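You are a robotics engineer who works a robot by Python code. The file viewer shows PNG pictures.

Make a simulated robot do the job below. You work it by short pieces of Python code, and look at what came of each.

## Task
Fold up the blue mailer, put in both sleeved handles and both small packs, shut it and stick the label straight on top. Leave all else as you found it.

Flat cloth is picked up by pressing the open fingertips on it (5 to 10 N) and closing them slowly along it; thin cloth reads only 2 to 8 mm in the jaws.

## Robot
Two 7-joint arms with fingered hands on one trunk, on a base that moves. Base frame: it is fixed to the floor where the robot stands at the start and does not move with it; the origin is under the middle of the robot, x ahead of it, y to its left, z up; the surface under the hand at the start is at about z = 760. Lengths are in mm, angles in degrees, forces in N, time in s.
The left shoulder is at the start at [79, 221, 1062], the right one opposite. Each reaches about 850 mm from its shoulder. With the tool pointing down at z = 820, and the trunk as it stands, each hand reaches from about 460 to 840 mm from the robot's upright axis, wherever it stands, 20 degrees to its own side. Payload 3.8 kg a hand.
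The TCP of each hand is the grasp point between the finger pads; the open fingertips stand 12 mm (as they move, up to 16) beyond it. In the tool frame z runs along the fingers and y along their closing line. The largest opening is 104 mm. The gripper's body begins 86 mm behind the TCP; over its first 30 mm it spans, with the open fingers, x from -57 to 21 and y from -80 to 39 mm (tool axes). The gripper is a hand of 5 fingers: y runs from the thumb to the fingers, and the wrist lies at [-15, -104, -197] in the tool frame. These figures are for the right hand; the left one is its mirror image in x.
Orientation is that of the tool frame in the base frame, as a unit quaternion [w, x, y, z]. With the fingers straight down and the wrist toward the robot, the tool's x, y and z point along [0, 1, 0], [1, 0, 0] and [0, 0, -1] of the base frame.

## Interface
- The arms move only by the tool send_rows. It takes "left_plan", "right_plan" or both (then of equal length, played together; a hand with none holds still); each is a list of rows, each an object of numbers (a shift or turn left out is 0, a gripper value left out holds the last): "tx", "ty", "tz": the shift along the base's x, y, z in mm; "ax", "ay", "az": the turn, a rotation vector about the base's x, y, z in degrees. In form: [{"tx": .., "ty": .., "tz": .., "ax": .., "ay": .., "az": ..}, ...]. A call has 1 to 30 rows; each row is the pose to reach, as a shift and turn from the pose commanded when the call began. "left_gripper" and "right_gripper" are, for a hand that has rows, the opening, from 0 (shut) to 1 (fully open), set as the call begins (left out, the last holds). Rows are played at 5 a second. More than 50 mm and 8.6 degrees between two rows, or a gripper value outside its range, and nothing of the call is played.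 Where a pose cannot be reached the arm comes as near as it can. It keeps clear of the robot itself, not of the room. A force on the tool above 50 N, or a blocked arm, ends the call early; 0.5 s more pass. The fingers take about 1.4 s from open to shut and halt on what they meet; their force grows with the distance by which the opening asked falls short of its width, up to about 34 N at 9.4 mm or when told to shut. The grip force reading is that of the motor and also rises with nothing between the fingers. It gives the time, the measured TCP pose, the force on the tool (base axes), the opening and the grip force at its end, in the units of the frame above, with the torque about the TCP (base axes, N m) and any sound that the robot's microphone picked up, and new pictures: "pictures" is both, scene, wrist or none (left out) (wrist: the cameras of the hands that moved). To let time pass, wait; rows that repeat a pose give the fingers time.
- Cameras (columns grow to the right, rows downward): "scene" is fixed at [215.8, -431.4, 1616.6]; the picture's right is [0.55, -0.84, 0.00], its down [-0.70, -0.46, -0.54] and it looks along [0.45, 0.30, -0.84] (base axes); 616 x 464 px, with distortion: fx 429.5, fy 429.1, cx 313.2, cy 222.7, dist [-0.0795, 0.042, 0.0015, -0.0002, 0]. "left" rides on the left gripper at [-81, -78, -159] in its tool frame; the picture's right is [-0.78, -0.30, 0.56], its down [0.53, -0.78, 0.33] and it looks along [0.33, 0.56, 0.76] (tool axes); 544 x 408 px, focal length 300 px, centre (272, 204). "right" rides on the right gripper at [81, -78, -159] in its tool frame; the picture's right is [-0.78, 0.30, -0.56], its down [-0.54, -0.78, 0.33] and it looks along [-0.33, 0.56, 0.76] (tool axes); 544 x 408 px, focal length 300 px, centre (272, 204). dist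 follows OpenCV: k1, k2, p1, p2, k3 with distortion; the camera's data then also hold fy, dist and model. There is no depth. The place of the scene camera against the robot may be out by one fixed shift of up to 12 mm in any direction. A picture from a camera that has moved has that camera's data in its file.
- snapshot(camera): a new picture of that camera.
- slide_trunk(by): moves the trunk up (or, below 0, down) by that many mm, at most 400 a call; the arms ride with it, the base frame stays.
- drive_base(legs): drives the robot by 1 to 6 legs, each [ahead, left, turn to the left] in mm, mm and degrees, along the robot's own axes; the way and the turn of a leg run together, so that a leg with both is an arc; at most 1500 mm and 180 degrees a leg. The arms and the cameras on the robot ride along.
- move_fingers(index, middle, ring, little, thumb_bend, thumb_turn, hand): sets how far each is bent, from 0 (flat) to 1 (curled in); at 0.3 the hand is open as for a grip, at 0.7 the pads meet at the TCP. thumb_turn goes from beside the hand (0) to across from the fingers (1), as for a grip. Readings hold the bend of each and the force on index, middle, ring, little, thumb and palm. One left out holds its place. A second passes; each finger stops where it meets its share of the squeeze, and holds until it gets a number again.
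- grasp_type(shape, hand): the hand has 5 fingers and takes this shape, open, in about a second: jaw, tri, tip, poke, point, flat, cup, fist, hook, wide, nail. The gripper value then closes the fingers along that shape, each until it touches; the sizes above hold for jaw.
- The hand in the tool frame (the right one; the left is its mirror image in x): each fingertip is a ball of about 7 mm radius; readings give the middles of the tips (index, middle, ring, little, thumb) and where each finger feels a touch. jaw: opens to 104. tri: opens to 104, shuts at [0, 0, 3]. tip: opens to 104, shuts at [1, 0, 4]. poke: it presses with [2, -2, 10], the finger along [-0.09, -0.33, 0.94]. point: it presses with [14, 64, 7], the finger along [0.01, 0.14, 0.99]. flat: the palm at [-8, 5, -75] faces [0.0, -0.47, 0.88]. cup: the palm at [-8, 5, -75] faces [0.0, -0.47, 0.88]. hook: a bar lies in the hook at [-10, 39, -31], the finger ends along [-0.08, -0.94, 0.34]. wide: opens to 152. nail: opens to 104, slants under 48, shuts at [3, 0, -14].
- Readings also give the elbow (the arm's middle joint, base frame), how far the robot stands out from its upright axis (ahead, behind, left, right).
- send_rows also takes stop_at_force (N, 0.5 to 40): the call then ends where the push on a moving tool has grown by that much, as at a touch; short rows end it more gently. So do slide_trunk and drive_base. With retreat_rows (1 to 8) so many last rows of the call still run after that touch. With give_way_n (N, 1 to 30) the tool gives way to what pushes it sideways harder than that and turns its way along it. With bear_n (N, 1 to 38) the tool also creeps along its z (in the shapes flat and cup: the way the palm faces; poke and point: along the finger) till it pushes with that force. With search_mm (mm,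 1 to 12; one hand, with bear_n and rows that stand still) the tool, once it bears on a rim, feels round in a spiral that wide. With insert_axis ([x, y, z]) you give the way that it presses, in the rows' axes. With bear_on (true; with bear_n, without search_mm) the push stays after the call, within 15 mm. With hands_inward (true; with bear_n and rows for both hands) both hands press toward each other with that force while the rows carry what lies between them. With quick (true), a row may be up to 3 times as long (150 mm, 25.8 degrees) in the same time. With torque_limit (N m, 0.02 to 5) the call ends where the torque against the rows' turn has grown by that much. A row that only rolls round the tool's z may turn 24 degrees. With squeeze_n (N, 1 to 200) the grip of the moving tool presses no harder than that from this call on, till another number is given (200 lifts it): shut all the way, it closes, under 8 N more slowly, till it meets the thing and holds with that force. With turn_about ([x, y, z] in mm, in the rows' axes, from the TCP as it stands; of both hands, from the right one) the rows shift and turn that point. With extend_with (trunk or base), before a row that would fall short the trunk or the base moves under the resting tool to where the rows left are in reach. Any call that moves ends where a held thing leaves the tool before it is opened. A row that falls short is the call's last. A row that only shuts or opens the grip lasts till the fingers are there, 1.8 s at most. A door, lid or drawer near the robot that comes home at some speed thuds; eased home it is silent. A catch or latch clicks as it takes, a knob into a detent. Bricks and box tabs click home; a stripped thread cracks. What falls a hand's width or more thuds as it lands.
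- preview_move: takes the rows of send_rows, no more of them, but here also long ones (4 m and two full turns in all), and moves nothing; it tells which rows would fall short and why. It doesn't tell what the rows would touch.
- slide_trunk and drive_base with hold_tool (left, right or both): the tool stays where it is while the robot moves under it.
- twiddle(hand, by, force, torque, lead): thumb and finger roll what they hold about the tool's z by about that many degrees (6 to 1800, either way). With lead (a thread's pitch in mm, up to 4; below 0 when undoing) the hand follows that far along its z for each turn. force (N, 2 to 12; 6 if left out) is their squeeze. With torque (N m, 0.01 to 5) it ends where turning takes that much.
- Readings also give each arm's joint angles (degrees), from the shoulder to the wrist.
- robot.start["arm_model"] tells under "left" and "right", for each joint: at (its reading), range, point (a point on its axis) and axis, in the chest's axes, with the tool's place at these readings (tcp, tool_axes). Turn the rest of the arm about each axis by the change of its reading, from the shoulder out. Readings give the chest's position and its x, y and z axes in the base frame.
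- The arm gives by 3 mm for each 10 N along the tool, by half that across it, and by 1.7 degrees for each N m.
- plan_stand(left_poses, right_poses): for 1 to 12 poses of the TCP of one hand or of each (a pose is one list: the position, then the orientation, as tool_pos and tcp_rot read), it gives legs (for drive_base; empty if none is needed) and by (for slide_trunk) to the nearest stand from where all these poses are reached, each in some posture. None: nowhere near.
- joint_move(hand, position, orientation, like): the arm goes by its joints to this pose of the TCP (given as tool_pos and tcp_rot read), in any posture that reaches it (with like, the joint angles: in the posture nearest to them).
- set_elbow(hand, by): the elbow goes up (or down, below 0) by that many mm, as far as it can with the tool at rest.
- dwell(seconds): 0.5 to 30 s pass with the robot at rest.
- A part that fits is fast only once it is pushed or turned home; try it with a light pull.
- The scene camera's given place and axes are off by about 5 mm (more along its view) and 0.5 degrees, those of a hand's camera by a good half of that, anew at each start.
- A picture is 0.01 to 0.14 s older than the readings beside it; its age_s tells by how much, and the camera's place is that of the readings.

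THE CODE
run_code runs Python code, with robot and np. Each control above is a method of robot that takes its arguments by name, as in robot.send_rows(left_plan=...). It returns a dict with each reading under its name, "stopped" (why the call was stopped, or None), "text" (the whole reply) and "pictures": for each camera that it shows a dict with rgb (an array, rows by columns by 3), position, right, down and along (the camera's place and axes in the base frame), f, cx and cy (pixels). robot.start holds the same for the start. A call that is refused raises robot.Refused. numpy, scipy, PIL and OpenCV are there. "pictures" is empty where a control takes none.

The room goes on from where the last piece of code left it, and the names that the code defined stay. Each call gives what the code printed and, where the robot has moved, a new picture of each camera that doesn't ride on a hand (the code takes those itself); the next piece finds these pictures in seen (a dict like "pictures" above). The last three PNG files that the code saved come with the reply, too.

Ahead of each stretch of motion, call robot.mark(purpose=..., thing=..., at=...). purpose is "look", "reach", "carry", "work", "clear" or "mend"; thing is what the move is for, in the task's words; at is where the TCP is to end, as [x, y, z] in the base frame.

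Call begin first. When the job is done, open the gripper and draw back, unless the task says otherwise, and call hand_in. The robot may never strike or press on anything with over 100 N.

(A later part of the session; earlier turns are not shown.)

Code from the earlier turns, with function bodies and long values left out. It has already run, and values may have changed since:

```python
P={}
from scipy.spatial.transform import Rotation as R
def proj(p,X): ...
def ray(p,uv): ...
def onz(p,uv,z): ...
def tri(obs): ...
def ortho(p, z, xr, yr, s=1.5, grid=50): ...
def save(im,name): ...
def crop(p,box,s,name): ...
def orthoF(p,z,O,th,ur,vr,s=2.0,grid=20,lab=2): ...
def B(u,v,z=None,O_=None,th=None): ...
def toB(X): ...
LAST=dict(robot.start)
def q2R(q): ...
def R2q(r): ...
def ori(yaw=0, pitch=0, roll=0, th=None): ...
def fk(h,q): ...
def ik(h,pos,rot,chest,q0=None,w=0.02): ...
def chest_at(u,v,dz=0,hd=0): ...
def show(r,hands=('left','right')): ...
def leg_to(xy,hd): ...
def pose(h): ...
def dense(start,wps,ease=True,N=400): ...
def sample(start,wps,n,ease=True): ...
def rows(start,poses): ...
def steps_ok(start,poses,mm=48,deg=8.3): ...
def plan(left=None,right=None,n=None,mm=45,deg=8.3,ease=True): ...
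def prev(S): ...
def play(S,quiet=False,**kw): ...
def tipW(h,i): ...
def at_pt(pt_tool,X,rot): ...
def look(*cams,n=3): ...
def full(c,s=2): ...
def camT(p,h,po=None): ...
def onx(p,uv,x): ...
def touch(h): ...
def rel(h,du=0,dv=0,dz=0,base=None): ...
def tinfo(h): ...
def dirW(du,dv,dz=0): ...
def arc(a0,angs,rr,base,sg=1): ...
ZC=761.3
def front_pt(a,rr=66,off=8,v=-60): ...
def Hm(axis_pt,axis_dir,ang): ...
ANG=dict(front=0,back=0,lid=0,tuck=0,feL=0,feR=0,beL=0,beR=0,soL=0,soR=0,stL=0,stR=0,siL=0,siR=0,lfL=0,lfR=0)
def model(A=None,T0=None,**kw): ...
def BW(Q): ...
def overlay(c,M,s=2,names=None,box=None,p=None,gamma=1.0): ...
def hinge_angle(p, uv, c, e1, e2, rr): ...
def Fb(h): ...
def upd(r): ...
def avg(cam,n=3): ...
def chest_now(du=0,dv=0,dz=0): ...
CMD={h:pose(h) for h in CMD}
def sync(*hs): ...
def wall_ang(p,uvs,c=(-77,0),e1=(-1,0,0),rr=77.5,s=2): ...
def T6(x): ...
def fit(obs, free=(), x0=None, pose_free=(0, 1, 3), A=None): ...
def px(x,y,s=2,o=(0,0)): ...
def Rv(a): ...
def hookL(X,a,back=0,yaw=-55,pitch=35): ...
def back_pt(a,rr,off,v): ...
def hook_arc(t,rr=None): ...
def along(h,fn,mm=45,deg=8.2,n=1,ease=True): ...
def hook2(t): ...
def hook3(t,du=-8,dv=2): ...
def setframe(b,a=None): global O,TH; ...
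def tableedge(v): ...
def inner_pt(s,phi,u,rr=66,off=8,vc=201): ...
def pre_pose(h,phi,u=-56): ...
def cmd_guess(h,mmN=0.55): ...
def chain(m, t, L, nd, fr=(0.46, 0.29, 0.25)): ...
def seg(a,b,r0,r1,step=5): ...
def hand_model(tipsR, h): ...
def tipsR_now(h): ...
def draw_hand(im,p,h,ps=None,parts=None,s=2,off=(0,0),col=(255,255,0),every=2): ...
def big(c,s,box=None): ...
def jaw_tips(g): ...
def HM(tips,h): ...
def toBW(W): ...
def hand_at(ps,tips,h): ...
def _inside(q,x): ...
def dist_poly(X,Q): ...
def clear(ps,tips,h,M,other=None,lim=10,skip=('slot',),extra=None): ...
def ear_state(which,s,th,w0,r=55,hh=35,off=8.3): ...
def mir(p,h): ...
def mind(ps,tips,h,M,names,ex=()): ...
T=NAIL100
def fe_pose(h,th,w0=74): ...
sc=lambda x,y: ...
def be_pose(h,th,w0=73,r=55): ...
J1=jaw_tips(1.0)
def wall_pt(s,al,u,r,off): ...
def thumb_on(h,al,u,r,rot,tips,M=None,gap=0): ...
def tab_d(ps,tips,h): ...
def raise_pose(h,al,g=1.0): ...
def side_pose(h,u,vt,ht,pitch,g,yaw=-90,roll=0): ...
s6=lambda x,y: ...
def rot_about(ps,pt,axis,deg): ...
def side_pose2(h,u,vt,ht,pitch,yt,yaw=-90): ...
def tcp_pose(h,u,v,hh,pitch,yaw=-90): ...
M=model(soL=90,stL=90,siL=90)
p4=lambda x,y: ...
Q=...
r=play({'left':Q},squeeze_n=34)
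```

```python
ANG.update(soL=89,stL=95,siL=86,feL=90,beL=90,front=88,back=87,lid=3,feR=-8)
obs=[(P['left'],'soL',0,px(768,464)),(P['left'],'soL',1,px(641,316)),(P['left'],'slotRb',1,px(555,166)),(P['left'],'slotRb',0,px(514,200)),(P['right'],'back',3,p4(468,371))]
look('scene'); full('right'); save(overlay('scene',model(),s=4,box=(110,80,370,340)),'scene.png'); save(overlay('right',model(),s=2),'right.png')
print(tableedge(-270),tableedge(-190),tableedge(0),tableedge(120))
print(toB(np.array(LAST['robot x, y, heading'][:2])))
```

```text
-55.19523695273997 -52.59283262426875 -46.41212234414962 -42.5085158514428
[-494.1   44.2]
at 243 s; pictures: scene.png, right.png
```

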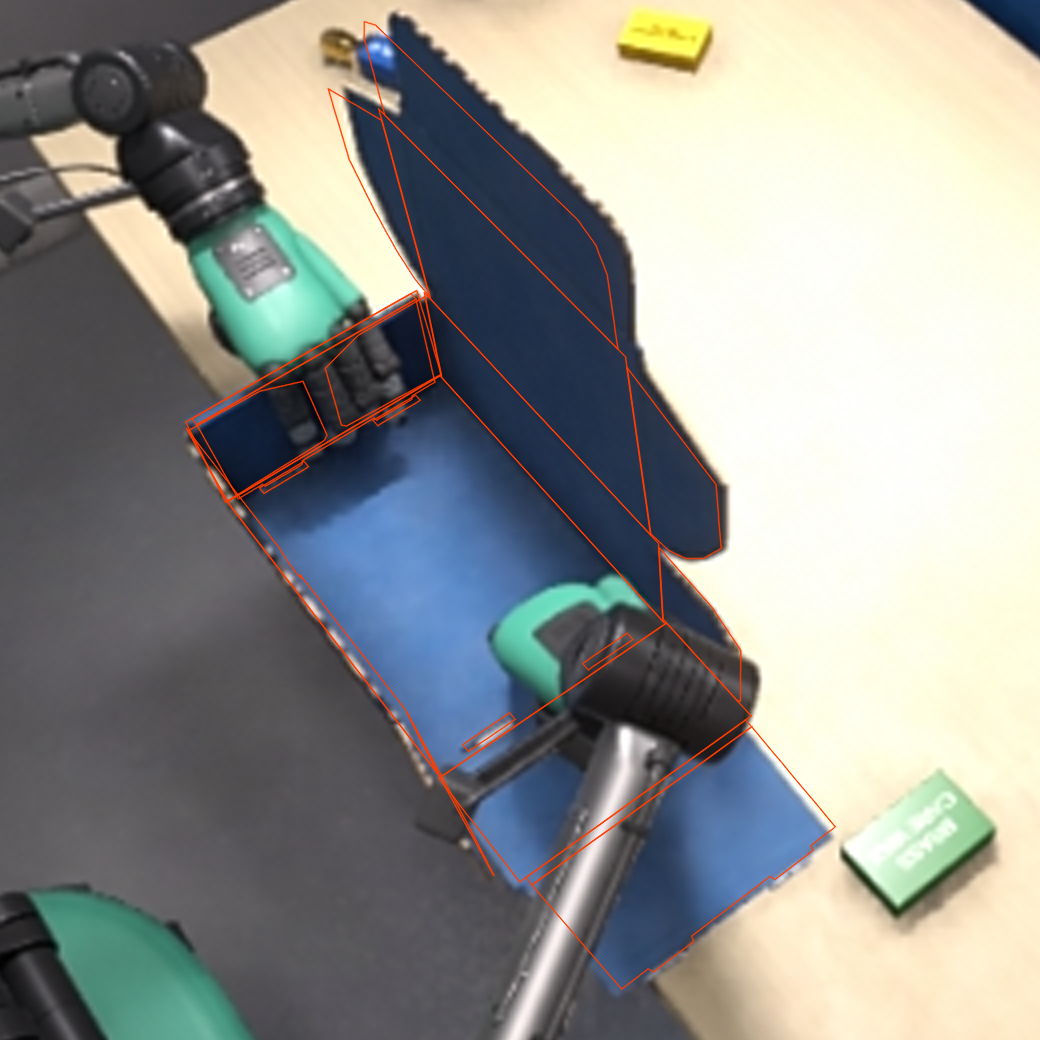

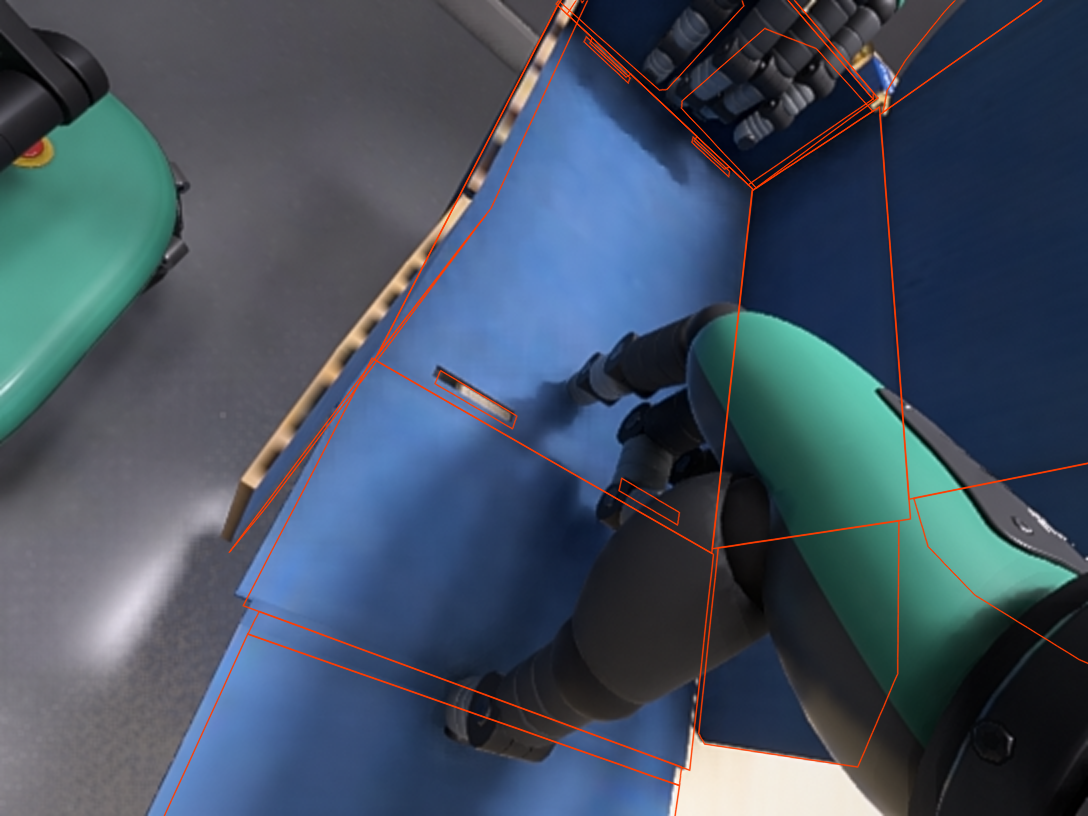

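```python
ANG.update(front=85,back=86,lid=1.5)
def ear_pt(which,s,th,w,r,hh,off=8.3):
    k=-1 if which=='f' else 1; a=np.radians(w); t=np.radians(th)
    up=np.array([k*np.cos(a),0,np.sin(a)]); nin=np.array([-k*np.sin(a),0,np.cos(a)]); ev=np.array([0,s,0.])
    return np.array([77*k,118*s,ZC])+up*hh+(ev*np.cos(t)+nin*np.sin(t))*r+(ev*np.sin(t)-nin*np.cos(t))*off
TR=J1[4]; IR=J1[0]
def feR_pose(th):
    f=np.clip(th/135,0,1); return at_pt(TR,ear_pt('f',-1,th,86+2*np.sin(np.radians(np.clip(2*th,0,180))),55,42),ori(40-22*f,24-6*f,0))
sync('left')
stL=CMD['left']; pin=B(-13,116,ZC+17)
endL=rel('left',du=-7,dv=0.5,dz=0.3,base=rot_about(stL,pin,[0,0,1],-1.0))
hovR=at_pt(TR,(-122,-196,ZC+46),ori(41,25,0))
cmd_guess('right')
S=plan(right=[rel('right',dz=50),at_pt(TR,(-60,-228,ZC+70),ori(66,14,0)),at_pt(TR,(-108,-222,ZC+56),ori(48,22,0)),hovR],mm=40)
n=len(S['right']); fr=np.clip((np.arange(1,n+1)-2)/(n-3),0,1); fr=0.5-0.5*np.cos(np.pi*fr)
S['left']=[(stL[0]+(endL[0]-stL[0])*f,R.from_rotvec((endL[1]*stL[1].inv()).as_rotvec()*f)*stL[1]) for f in fr]
M=model()
for a in S['right']: print(toB(a[0]+a[1].apply(TR)).round(0),toB(a[0]+a[1].apply(IR)).round(0),clear(a,T,'right',M,None,lim=15))
print('jaw',clear(hovR,J1,'right',M,lim=25))
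r=prev(S)
prev({'right':S['right']+[feR_pose(t) for t in range(-15,136,15)]})
```

```text
[ -13. -208.  783.] [-11. -89. 781.] base:index 12 soR:thumb 15 stR:thumb 13 siR:thumb 13 table:index 14
[ -14. -208.  807.] [-10. -89. 806.] 
[ -22. -212.  819.] [ -8. -94. 826.] 
[ -37. -220.  829.] [ -11. -105.  844.] 
[ -54. -227.  832.] [ -16. -117.  857.] 
[ -71. -228.  829.] [ -22. -124.  861.] 
[ -89. -226.  824.] [ -30. -130.  861.] 
[-105. -223.  819.] [ -37. -135.  861.] 
[-115. -213.  813.] [ -41. -132.  860.] 
[-122. -196.  807.] [ -44. -120.  857.] 
jaw feR:thumb 23
preview 10 rows: every row is in reach
left fingertips at the last pose, as now bent (base frame): [[564.0, 171.0, 776.0], [581.0, 164.0, 776.0], [596.0, 158.0, 782.0], [602.0, 130.0, 797.0], [576.0, 185.0, 776.0]]
right fingertips at the last pose, as now bent (base frame): [[477.0, -58.0, 854.0], [410.0, -98.0, 875.0], [411.0, -114.0, 880.0], [413.0, -127.0, 885.0], [379.0, -100.0, 809.0]]
preview 21 rows: every row is in reach
right fingertips at the last pose, as now bent (base frame): [[607.0, -19.0, 840.0], [533.0, -30.0, 870.0], [528.0, -46.0, 876.0], [526.0, -58.0, 881.0], [495.0, -20.0, 808.0]]
at 245 s; pictures: scene
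```

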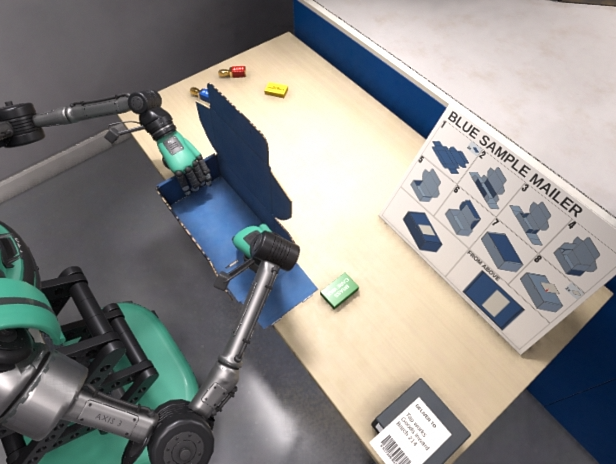

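```python
robot.mark(purpose='reach',thing='blue mailer, right front ear',at=[float(x) for x in hovR[0]])
r=play(S); sync('left')
r=upd(robot.grasp_type(shape='jaw',hand='right'))
p0=CMD['left'][0]
Q=[(p0+dirW(0,dv,0)+[0,0,dz],ori(-91,p,0)) for dv,dz,p in ((0,3,4),(-3,4,0),(-7,3,-2),(-11,1,-3),(-15,-2,-3),(-17,-5,-3))]
robot.mark(purpose='work',thing='blue mailer, hold the floor down',at=[float(x) for x in Q[-1][0]])
r=play({'left':Q},left_gripper=1.0,quiet=True)
r=play({'left':[CMD['left']]*4},bear_n=26,bear_on=True); tinfo('left'); tinfo('right')
look('scene','left','right')
M=model()
save(overlay('scene',M,s=4,box=(110,80,370,340)),'scene.png'); save(overlay('left',M,s=2),'left.png'); save(overlay('right',M,s=2),'right.png')
```

```text
t 247.0 stopped None {}
  left box [-19.2 118.6 780.2] F(box) [-0.8 -0.1  2.8] T [0.08, 0.03, -0.02] w 1.2 ff [16.2, 13.4, 0.5, 0.1, 30.4, 0.0] elb [-256.8  450.6  901.2]
  right box [ -83.9 -163.6  832.2] F(box) [-0.6 -0.2  0.1] T [0.02, -0.03, 0.0] w 90.7 ff [0.1, 0.0, 0.1, 0.0, 0.1, 0.1] elb [-500.6 -367.3  851.2]
  >> left joints allow a turn about the tool's z of: [140.0, -130.0]
  >> right joints allow a turn about the tool's z of: [0.0, -200.0]
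t 251.0 stopped None {}
  left box [-19.3  99.3 773.7] F(box) [-0.4 -0.4 24.1] T [-0.98, 0.32, -0.1] w 96.3 ff [0.1, 13.5, 0.0, 0.0, 10.2, 0.0] elb [-228.3  433.   908.5]
  right box [ -84.7 -164.2  832.6] F(box) [ 0.6 -0.7 -1.1] T [-0.02, 0.0, -0.02] w 96.3 ff [0.0, 0.1, 0.1, 0.1, 0.0, 0.0] elb [-500.3 -364.5  851.5]
  >> left joints allow a turn about the tool's z of: [150.0, -120.0]
    left index tip [-26.3  40.7 770.2] tool [-5.8 58.8  2.9] touch None
    left middle tip [ -9.3  34.  771.4] tool [11.3 65.1  1.8] touch (array([-12.6,  29.9, 763.6]), 'rel', array([-3.3, -4.2, -7.8]))
    left thumb tip [-18.4 157.9 771.8] tool [ -0.3 -58.6   2.5] touch (array([-28.2, 125.6, 839. ]), 'rel', array([ -9.8, -32.4,  67.2]))
    right index tip [ -48.6 -124.5  852.4] tool [ 6.3 56.8  3. ] touch None
    right thumb tip [-124.4 -198.9  808.2] tool [ -0.2 -58.1   1.5] touch None
at 252 s; pictures: scene, scene.png, left.png, right.png
```

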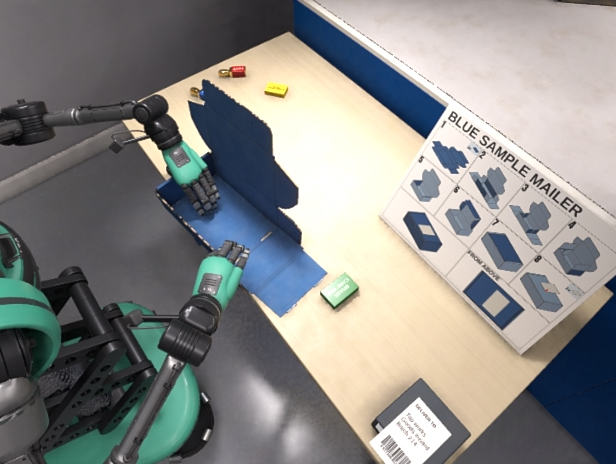

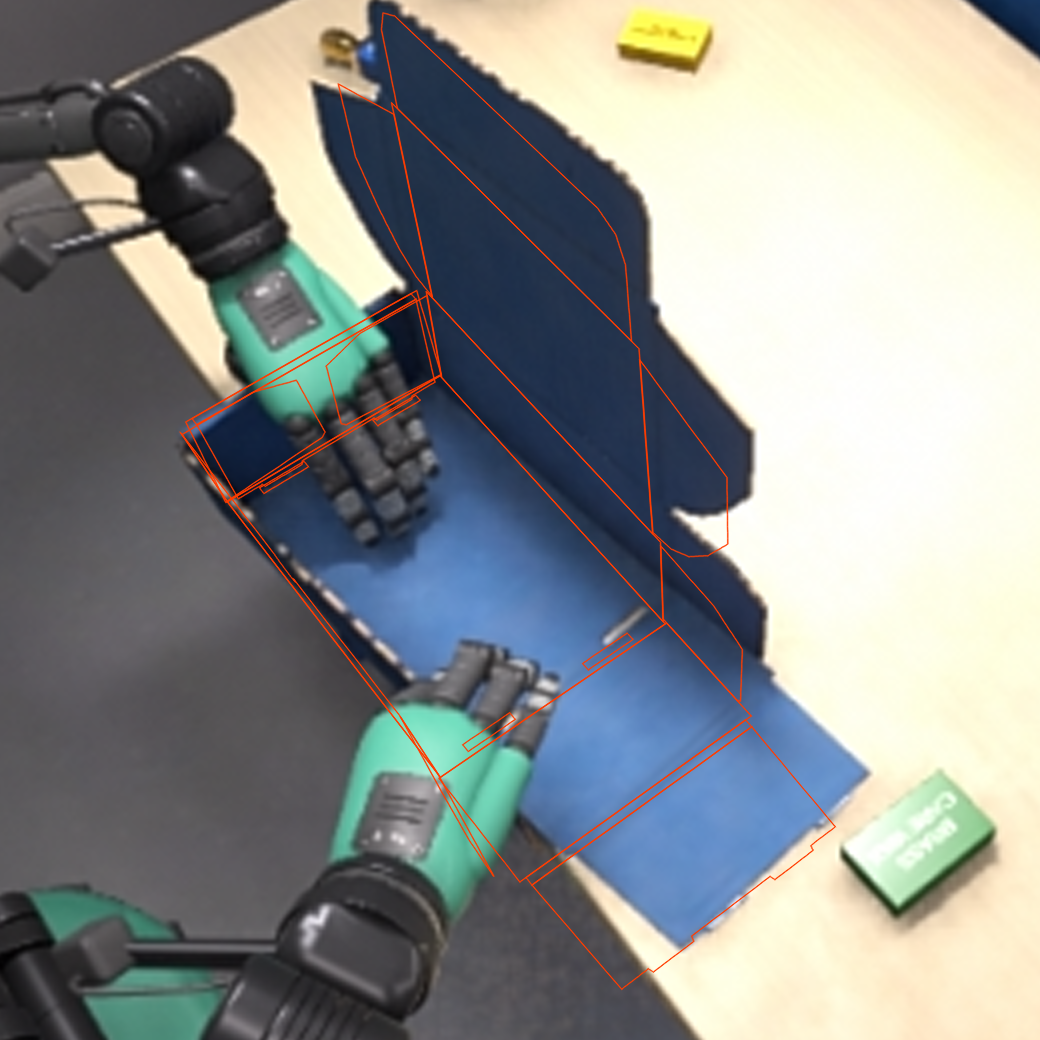

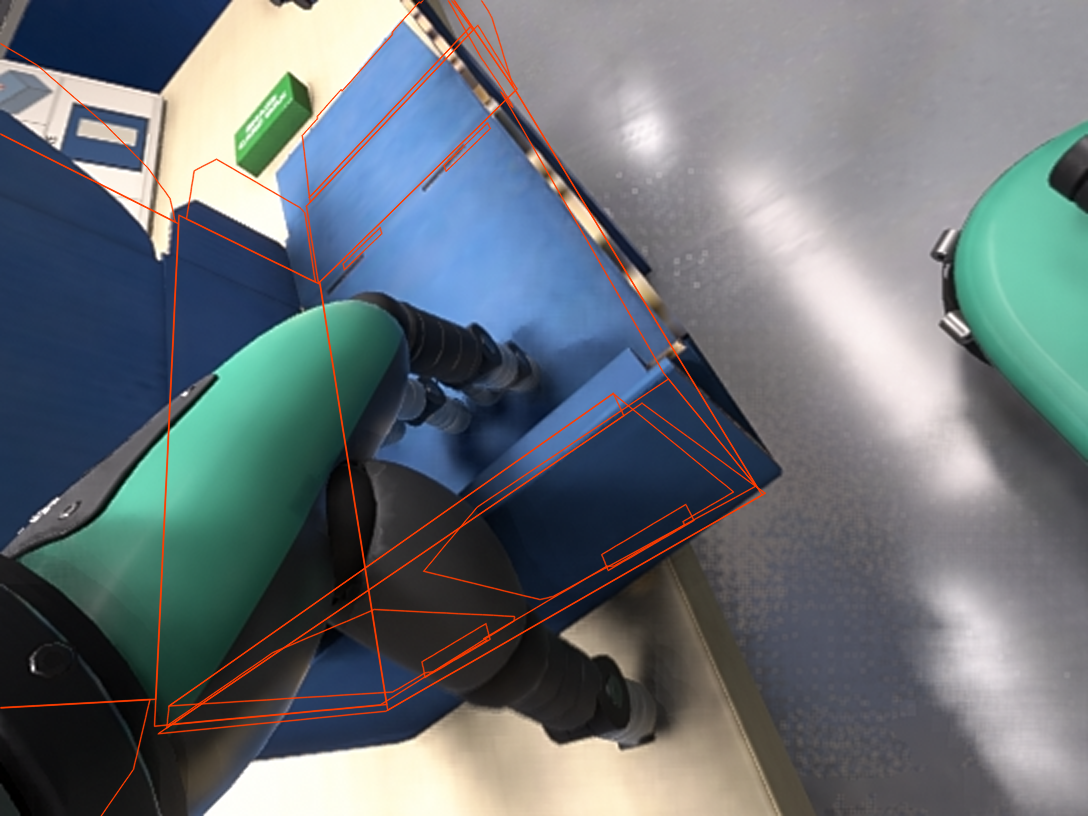

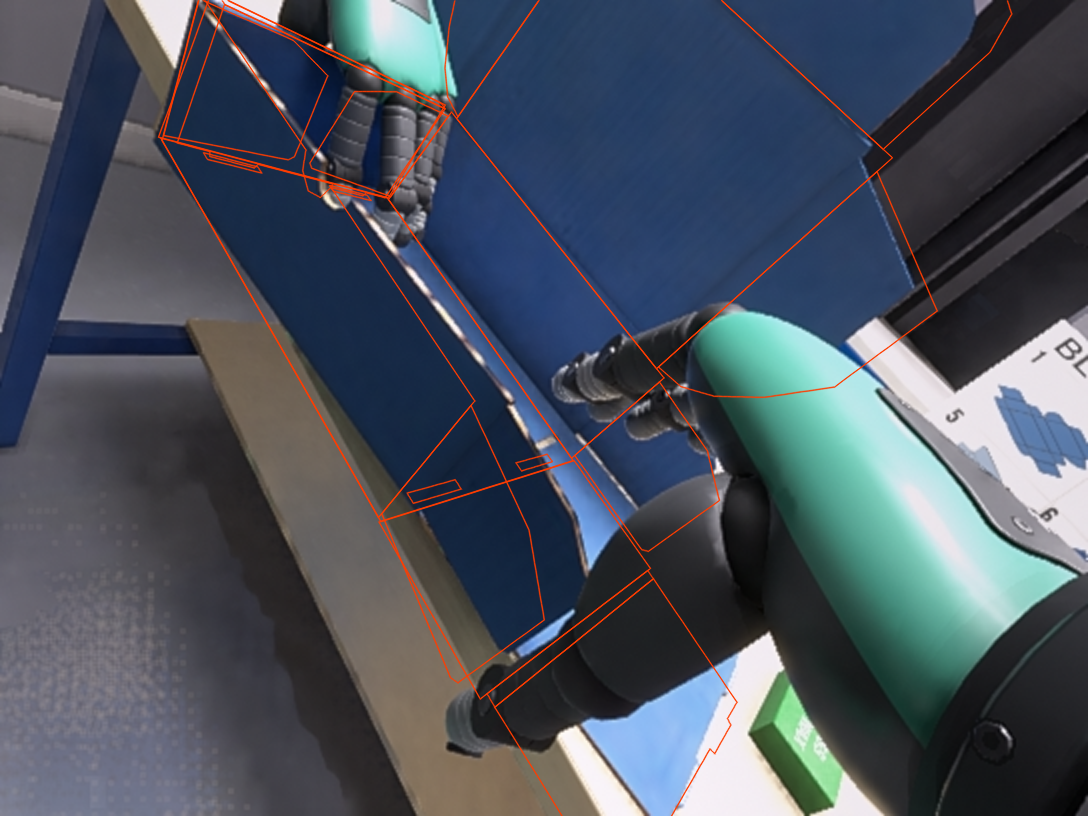

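```python
s5=lambda x,y: px(x,y,4,(110,80))
obs=[(P['scene'],'siR',10,s5(869,773)),(P['scene'],'siR',1,s5(682,946)),(P['scene'],'soR',2,s5(775,672)),(P['scene'],'slotRa',1,s5(643,606)),(P['scene'],'slotRa',3,s5(607,645)),(P['scene'],'lfL',5,s5(314,81)),(P['scene'],'lfR',5,s5(753,430)),
(P['left'],'soL',0,px(780,470)),(P['left'],'soL',3,px(413,736)),(P['left'],'siR',10,px(277,176)),(P['left'],'siR',1,px(403,22)),(P['left'],'slotRb',1,px(465,148)),(P['left'],'slotRb',0,px(427,190)),(P['right'],'base',3,px(156,138)),(P['right'],'feR',4,px(576,520)),(P['right'],'front',1,px(510,402))]
b,a=fit(obs,free=('front','back','lid','feR'))
setframe(b,a); M=model()
print(tableedge(-270),tableedge(-190),tableedge(0),tableedge(120)); tinfo('left'); tinfo('right')
save(overlay('scene',M,s=4,box=(110,80,370,340)),'scene.png'); save(overlay('right',M,s=2),'right.png')
print(toB(np.array(LAST['robot x, y, heading'][:2])))
A_=hand_at(pose('left'),tipsR_now('left'),'left')
for th in (-15,0,30,60,90,120,135): print(th,clear(feR_pose(th),J1,'right',model(feR=max(th,-8)),A_,lim=15))
```

```text
pose [4.9 4.5 0.  5.9 0.  0. ] {'front': np.float64(85.2), 'back': np.float64(74.8), 'lid': np.float64(17.4), 'feR': np.float64(-5.1)} res [[-0.9, 0.1], [-1.7, 1.0], [-1.3, 0.5], [-1.4, -0.3], [-0.9, -0.3], [-0.0, -0.0], [0.0, 0.0], [-0.8, -1.5], [-3.8, 0.5], [-1.2, -0.3], [-0.5, -0.7], [0.2, 0.8], [-1.4, 2.1], [-4.0, 0.1], [-0.1, -0.3], [0.2, 0.7]]
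frame [560.7  55.5] -11.26
-88.26496525113004 -77.41572839714786 -51.648790868940196 -35.37493558796694
    left index tip [-27.4  39.2 770.2] tool [-5.8 58.8  2.9] touch None
    left middle tip [-11.2  30.8 771.4] tool [11.3 65.1  1.8] touch (array([-14.9,  27. , 763.6]), 'rel', array([-3.7, -3.8, -7.8]))
    left thumb tip [ -7.5 155.  771.8] tool [ -0.3 -58.6   2.5] touch (array([-20.6, 123.8, 839. ]), 'rel', array([-13. , -31.2,  67.2]))
    right index tip [ -66.4 -122.8  852.4] tool [ 6.3 56.8  3. ] touch None
    right thumb tip [-149.5 -189.1  808.2] tool [ -0.2 -58.1   1.5] touch None
[-492.4   90.6]
-15 feR:thumb 6
0 feR:thumb -1
30 feR:thumb -2
60 feR:thumb -2 lfR:ring 14
90 back:ring 9 lid:ring 1 feR:thumb -3 lfR:little 2
120 back:ring 7 lid:ring 1 feR:thumb -3 lfR:little 7
135 back:ring 10 lid:ring 8 feR:thumb -3
at 252 s; pictures: scene.png, right.png
```

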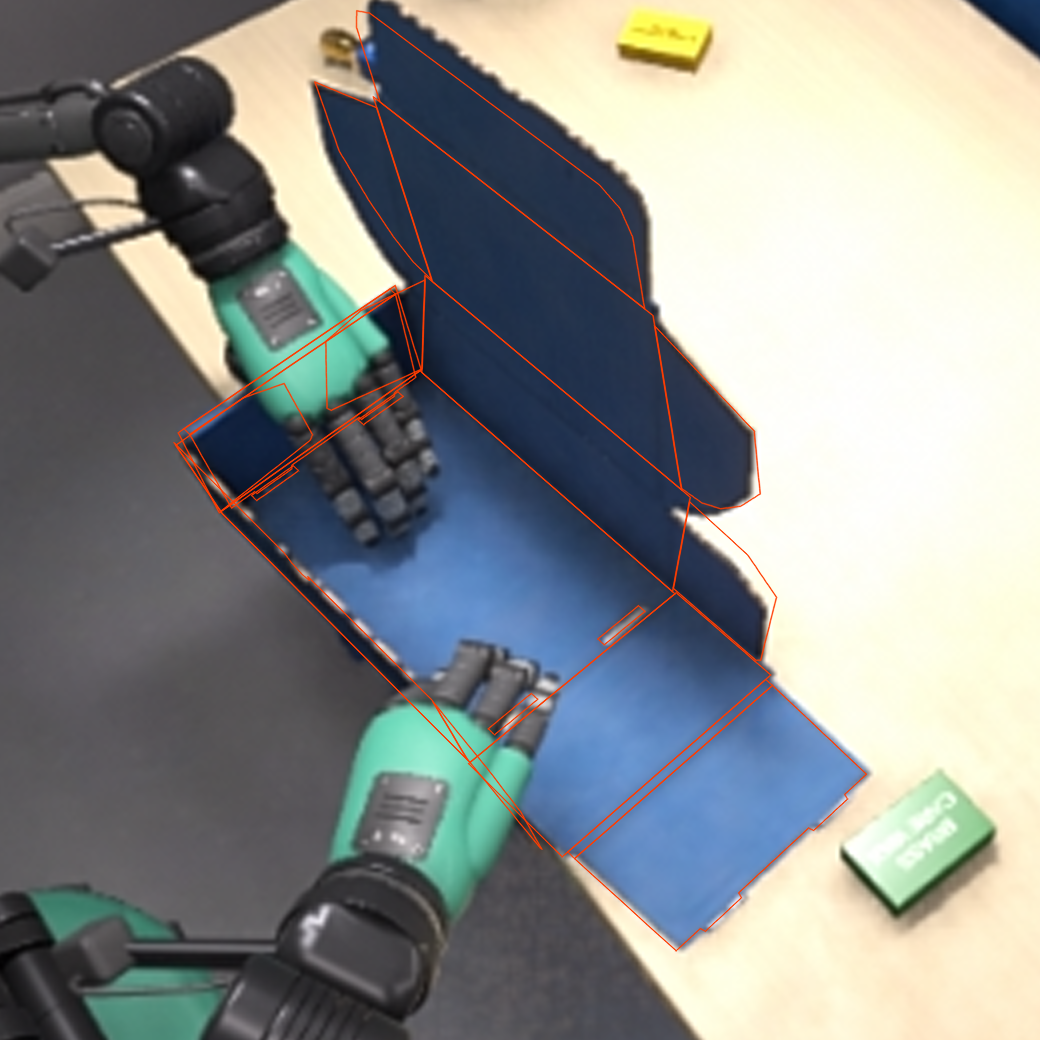

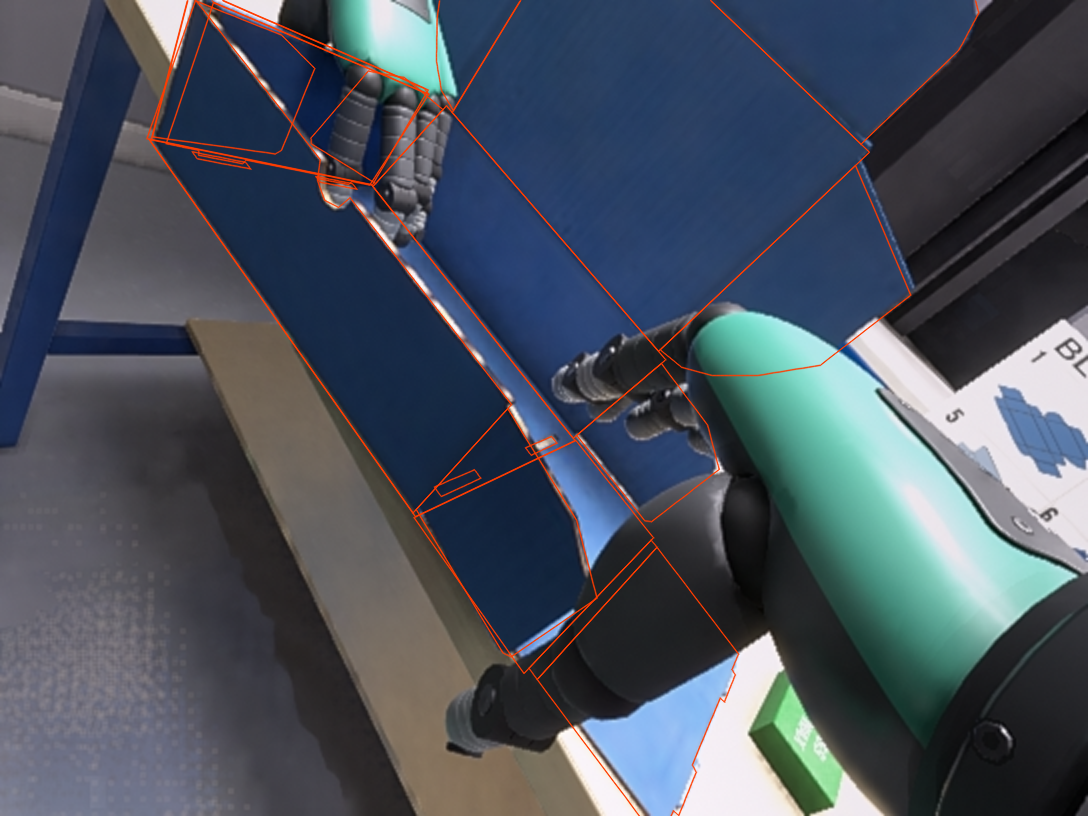

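```python
ANG.update(back=86,lid=1.5); M=model()
J55=jaw_tips(0.55)
def feR_pose(th):
    f=np.clip(th/135,0,1); return at_pt(J55[4],ear_pt('f',-1,th,86+2*np.sin(np.radians(np.clip(2*th,0,180))),55,44),ori(30-6*f,16-12*f,0))
sync('right')
S=plan(right=[feR_pose(-22)],n=3,mm=30)
CM=CMD['right']; CMD['right']=S['right'][-1]; Q=along('right',lambda s: feR_pose(-22+s*164),mm=18); CMD['right']=CM
for th in (-22,0,30,60,90,120,142): print(th,clear(feR_pose(th),J55,'right',model(feR=max(th,-6)),A_,lim=12))
r=prev({'right':S['right']+Q})
if 'every row' in r['text']:
    robot.mark(purpose='work',thing='blue mailer, fold the right front ear in',at=[float(x) for x in Q[-1][0]])
    r=play({'right':S['right']+Q},right_gripper=0.55); tinfo('right')
look('scene','left','right')
M=model(feR=142)
save(overlay('scene',M,s=4,box=(110,80,370,340)),'scene.png'); save(overlay('left',M,s=2,names=('feR','beR','front','slotR')),'left.png')
```

```text
-22 
0 feR:thumb -1
30 feR:thumb -2
60 feR:thumb -1
90 back:ring 10 lid:ring 11 feR:thumb 0 beR:ring 12 lfR:ring 10
120 back:ring 12 lid:ring 12 feR:thumb -4
142 feR:thumb -7
preview 14 rows: every row is in reach
right fingertips at the last pose, as now bent (base frame): [[597.0, 11.0, 814.0], [603.0, -5.0, 813.0], [607.0, -22.0, 817.0], [606.0, -37.0, 836.0], [486.0, -20.0, 808.0]]
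t 257.5 stopped None {}
  left box [-12.5  95.4 773.9] F(box) [-1.8  0.4 25.4] T [-1.42, 0.33, -0.08] w 92.5 ff [0.1, 23.5, 0.1, 0.0, 2.3, 0.0] elb [-190.8  450.   905.7]
  right box [ -5.1 -65.  813.4] F(box) [ 0.4 -0.5 -0.3] T [-0.02, 0.01, 0.01] w 59.3 ff [0.0, 0.1, 0.0, 0.0, 0.6, 0.0] elb [-337.8 -294.3  837.7]
  >> right joints allow a turn about the tool's z of: [60.0, -200.0]
    right index tip [ 24.8 -45.3 811.7] tool [ 5.9 35.   4.4] touch None
    right thumb tip [-38.7 -79.8 807.1] tool [  0.  -37.1   3.5] touch (array([-53.4, -78.2, 831.9]), 'rel', array([-14.7,   1.6,  24.8]))
at 258 s; pictures: scene, scene.png, left.png
```

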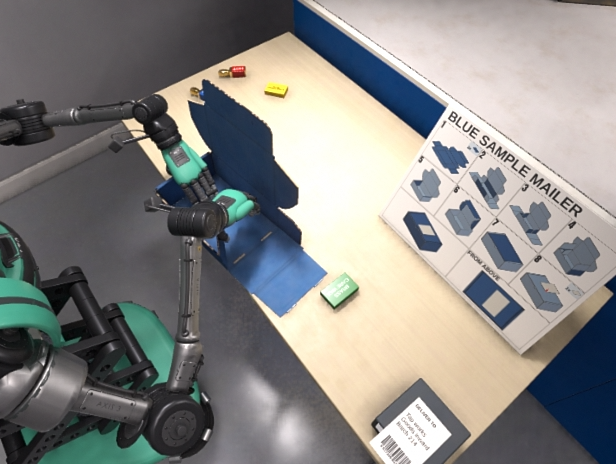

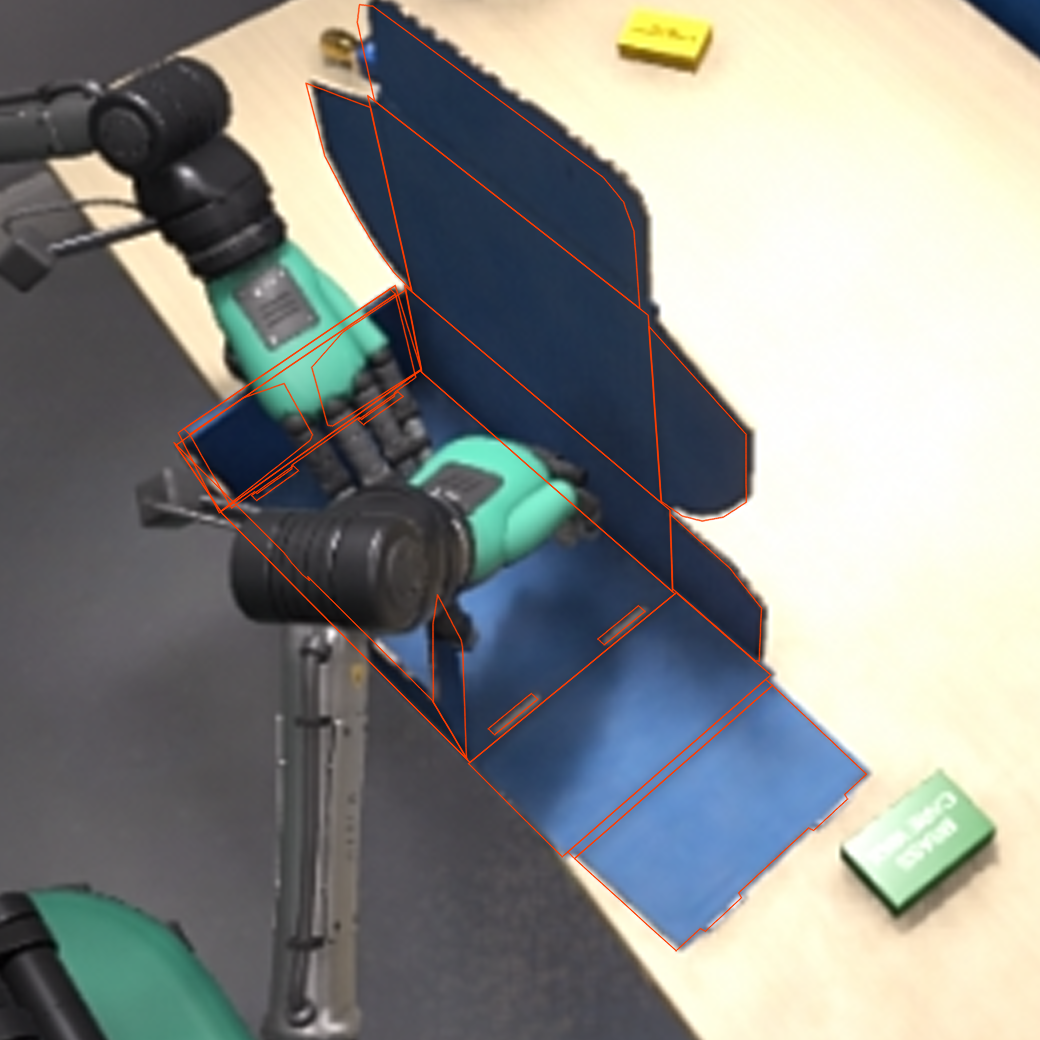

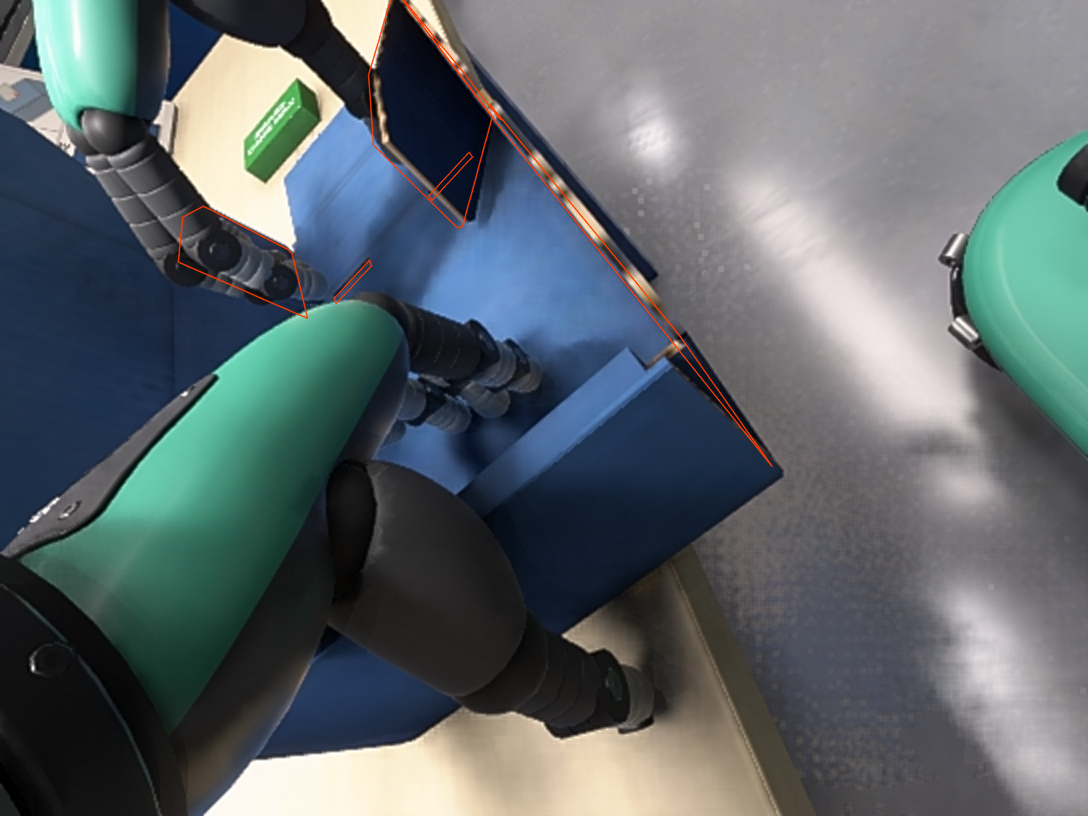

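```python
ANG.update(feR=78); M=model()
res=[]
for yaw in (0,15,30):
  for pitch in (0,10,20):
    for roll in (15,30,40):
        rot=ori(yaw,pitch,roll); d=[];e=[]
        for th,hh in ((-6,46),(10,46),(30,46)):
            ps=at_pt(J55[0],ear_pt('b',-1,th,87,54,hh),rot); MM=model(beR=max(th,0))
            d.append(min(mind(ps,J55,'right',MM,['lfR','lid','soR','siR','feR']),tab_d(ps,J55,'right'))); e.append(mind(ps,J55,'right',MM,['beR']))
        res.append((round(min(d),1),yaw,pitch,roll,np.round(d),np.round(e)))
res.sort(key=lambda x:-x[0])
for x in res[:12]: print(x)
```

```text
(np.float64(24.8), 0, 10, 30, array([25., 26., 27.]), array([6., 1., 1.]))
(np.float64(24.8), 15, 10, 30, array([25., 26., 27.]), array([7., 1., 2.]))
(np.float64(24.8), 30, 10, 30, array([25., 26., 27.]), array([7., 2., 2.]))
(np.float64(24.7), 15, 0, 30, array([25., 26., 26.]), array([7., 2., 2.]))
(np.float64(23.6), 0, 0, 30, array([24., 26., 26.]), array([6., 2., 2.]))
(np.float64(22.1), 30, 0, 30, array([25., 26., 22.]), array([8., 2., 2.]))
(np.float64(19.7), 0, 10, 40, array([20., 20., 21.]), array([6., 1., 2.]))
(np.float64(19.7), 15, 10, 40, array([20., 20., 21.]), array([7., 2., 2.]))
(np.float64(19.7), 30, 10, 40, array([20., 20., 21.]), array([7., 2., 3.]))
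(np.float64(19.6), 0, 0, 40, array([20., 20., 21.]), array([6., 2., 3.]))
(np.float64(19.6), 15, 0, 40, array([20., 20., 21.]), array([8., 2., 3.]))
(np.float64(19.6), 30, 0, 40, array([20., 20., 21.]), array([8., 3., 3.]))
at 258 s; pictures: none, as the robot has not moved
```

```python
I55=J55[0]; rotE=ori(10,8,28)
hk=at_pt(I55,ear_pt('b',-1,-5,86,54,46),rotE)
S=plan(right=[at_pt(J55[4],(-24,-112,ZC+46),ori(24,5,6)),at_pt(J55[4],(-18,-170,ZC+44),ori(20,6,14)),at_pt(I55,(62,-206,ZC+48),ori(14,8,24)),at_pt(I55,(93,-206,ZC+47),rotE),hk],mm=34)
n=len(S['right']); cmd_guess('left'); fr=np.clip((np.arange(1,n+1)-(n-4))/3,0,1)
S['left']=[rel('left',dz=11.0*f) for f in fr]
for a in S['right']: print(toB(a[0]+a[1].apply(I55)).round(0),clear(a,J55,'right',M,None,lim=12))
r=prev(S)
if 'every row' in r['text']:
    robot.mark(purpose='reach',thing='blue mailer, right back ear',at=[float(x) for x in hk[0]])
    r=play(S); tinfo('left'); tinfo('right')
look('scene','left','right')
save(overlay('scene',M,s=4,box=(110,80,370,340)),'scene.png'); save(overlay('left',M,s=2,names=('feR','beR','front','slotR')),'left.png'); save(overlay('right',M,s=2,names=('feR','beR','back','slotR')),'right.png')
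```

```text
[ 32. -59. 813.] 
[ 40. -78. 813.] back:ring 6 lid:ring 6 feR:thumb 1 beR:little 8 lfR:little 5
[  44. -103.  813.] back:middle 7 lid:middle 8 feR:thumb -4 beR:ring 2 lfR:ring 2
[  47. -132.  813.] beR:ring -1 lfR:middle 4
[  51. -164.  812.] beR:middle 0
[  56. -196.  810.] 
[  67. -206.  809.] 
[  93. -206.  808.] 
[  93. -192.  807.] beR:index 5
[  93. -171.  806.] beR:index 5
preview 10 rows: every row is in reach
left fingertips at the last pose, as now bent (base frame): [[543.0, 103.0, 764.0], [559.0, 96.0, 763.0], [575.0, 90.0, 767.0], [590.0, 87.0, 786.0], [583.0, 208.0, 771.0]]
right fingertips at the last pose, as now bent (base frame): [[620.0, -131.0, 806.0], [619.0, -146.0, 798.0], [620.0, -163.0, 794.0], [619.0, -181.0, 797.0], [549.0, -130.0, 796.0]]
t 263.2 stopped None {}
  left box [-13.3  97.6 775.3] F(box) [ 1.1  1.7 11.1] T [-0.78, 0.19, -0.08] w 98.0 ff [0.0, 7.1, 0.1, 0.1, 7.3, 0.0] elb [-187.2  445.6  907.9]
  right box [  59.8 -180.5  802.6] F(box) [ 0.5 -0.6  0.3] T [-0.01, 0.0, -0.03] w 58.2 ff [0.0, 0.0, 0.0, 0.0, 0.0, 0.0] elb [-355.7 -305.6  831.4]
  >> left joints allow a turn about the tool's z of: [150.0, -110.0]
  >> right joints allow a turn about the tool's z of: [180.0, -120.0]
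    left index tip [-26.6  40.7 771.5] tool [-6.5 58.1  2.7] touch None
    left middle tip [ -9.8  37.8 769.9] tool [10.5 59.   4.3] touch (array([-12.4,  35.1, 763.1]), 'rel', array([-2.6, -2.7, -6.9]))
    left thumb tip [ -6.3 158.4 775.6] tool [ -0.3 -61.2   0.9] touch (array([-20.4, 121. , 838.7]), 'rel', array([-14. , -37.4,  63.1]))
    right index tip [  93.7 -169.6  805.8] tool [ 5.9 35.   4.4] touch None
    right thumb tip [  23.3 -182.7  795. ] tool [  0.  -37.1   3.5] touch None
at 264 s; pictures: scene, scene.png, left.png, right.png
```

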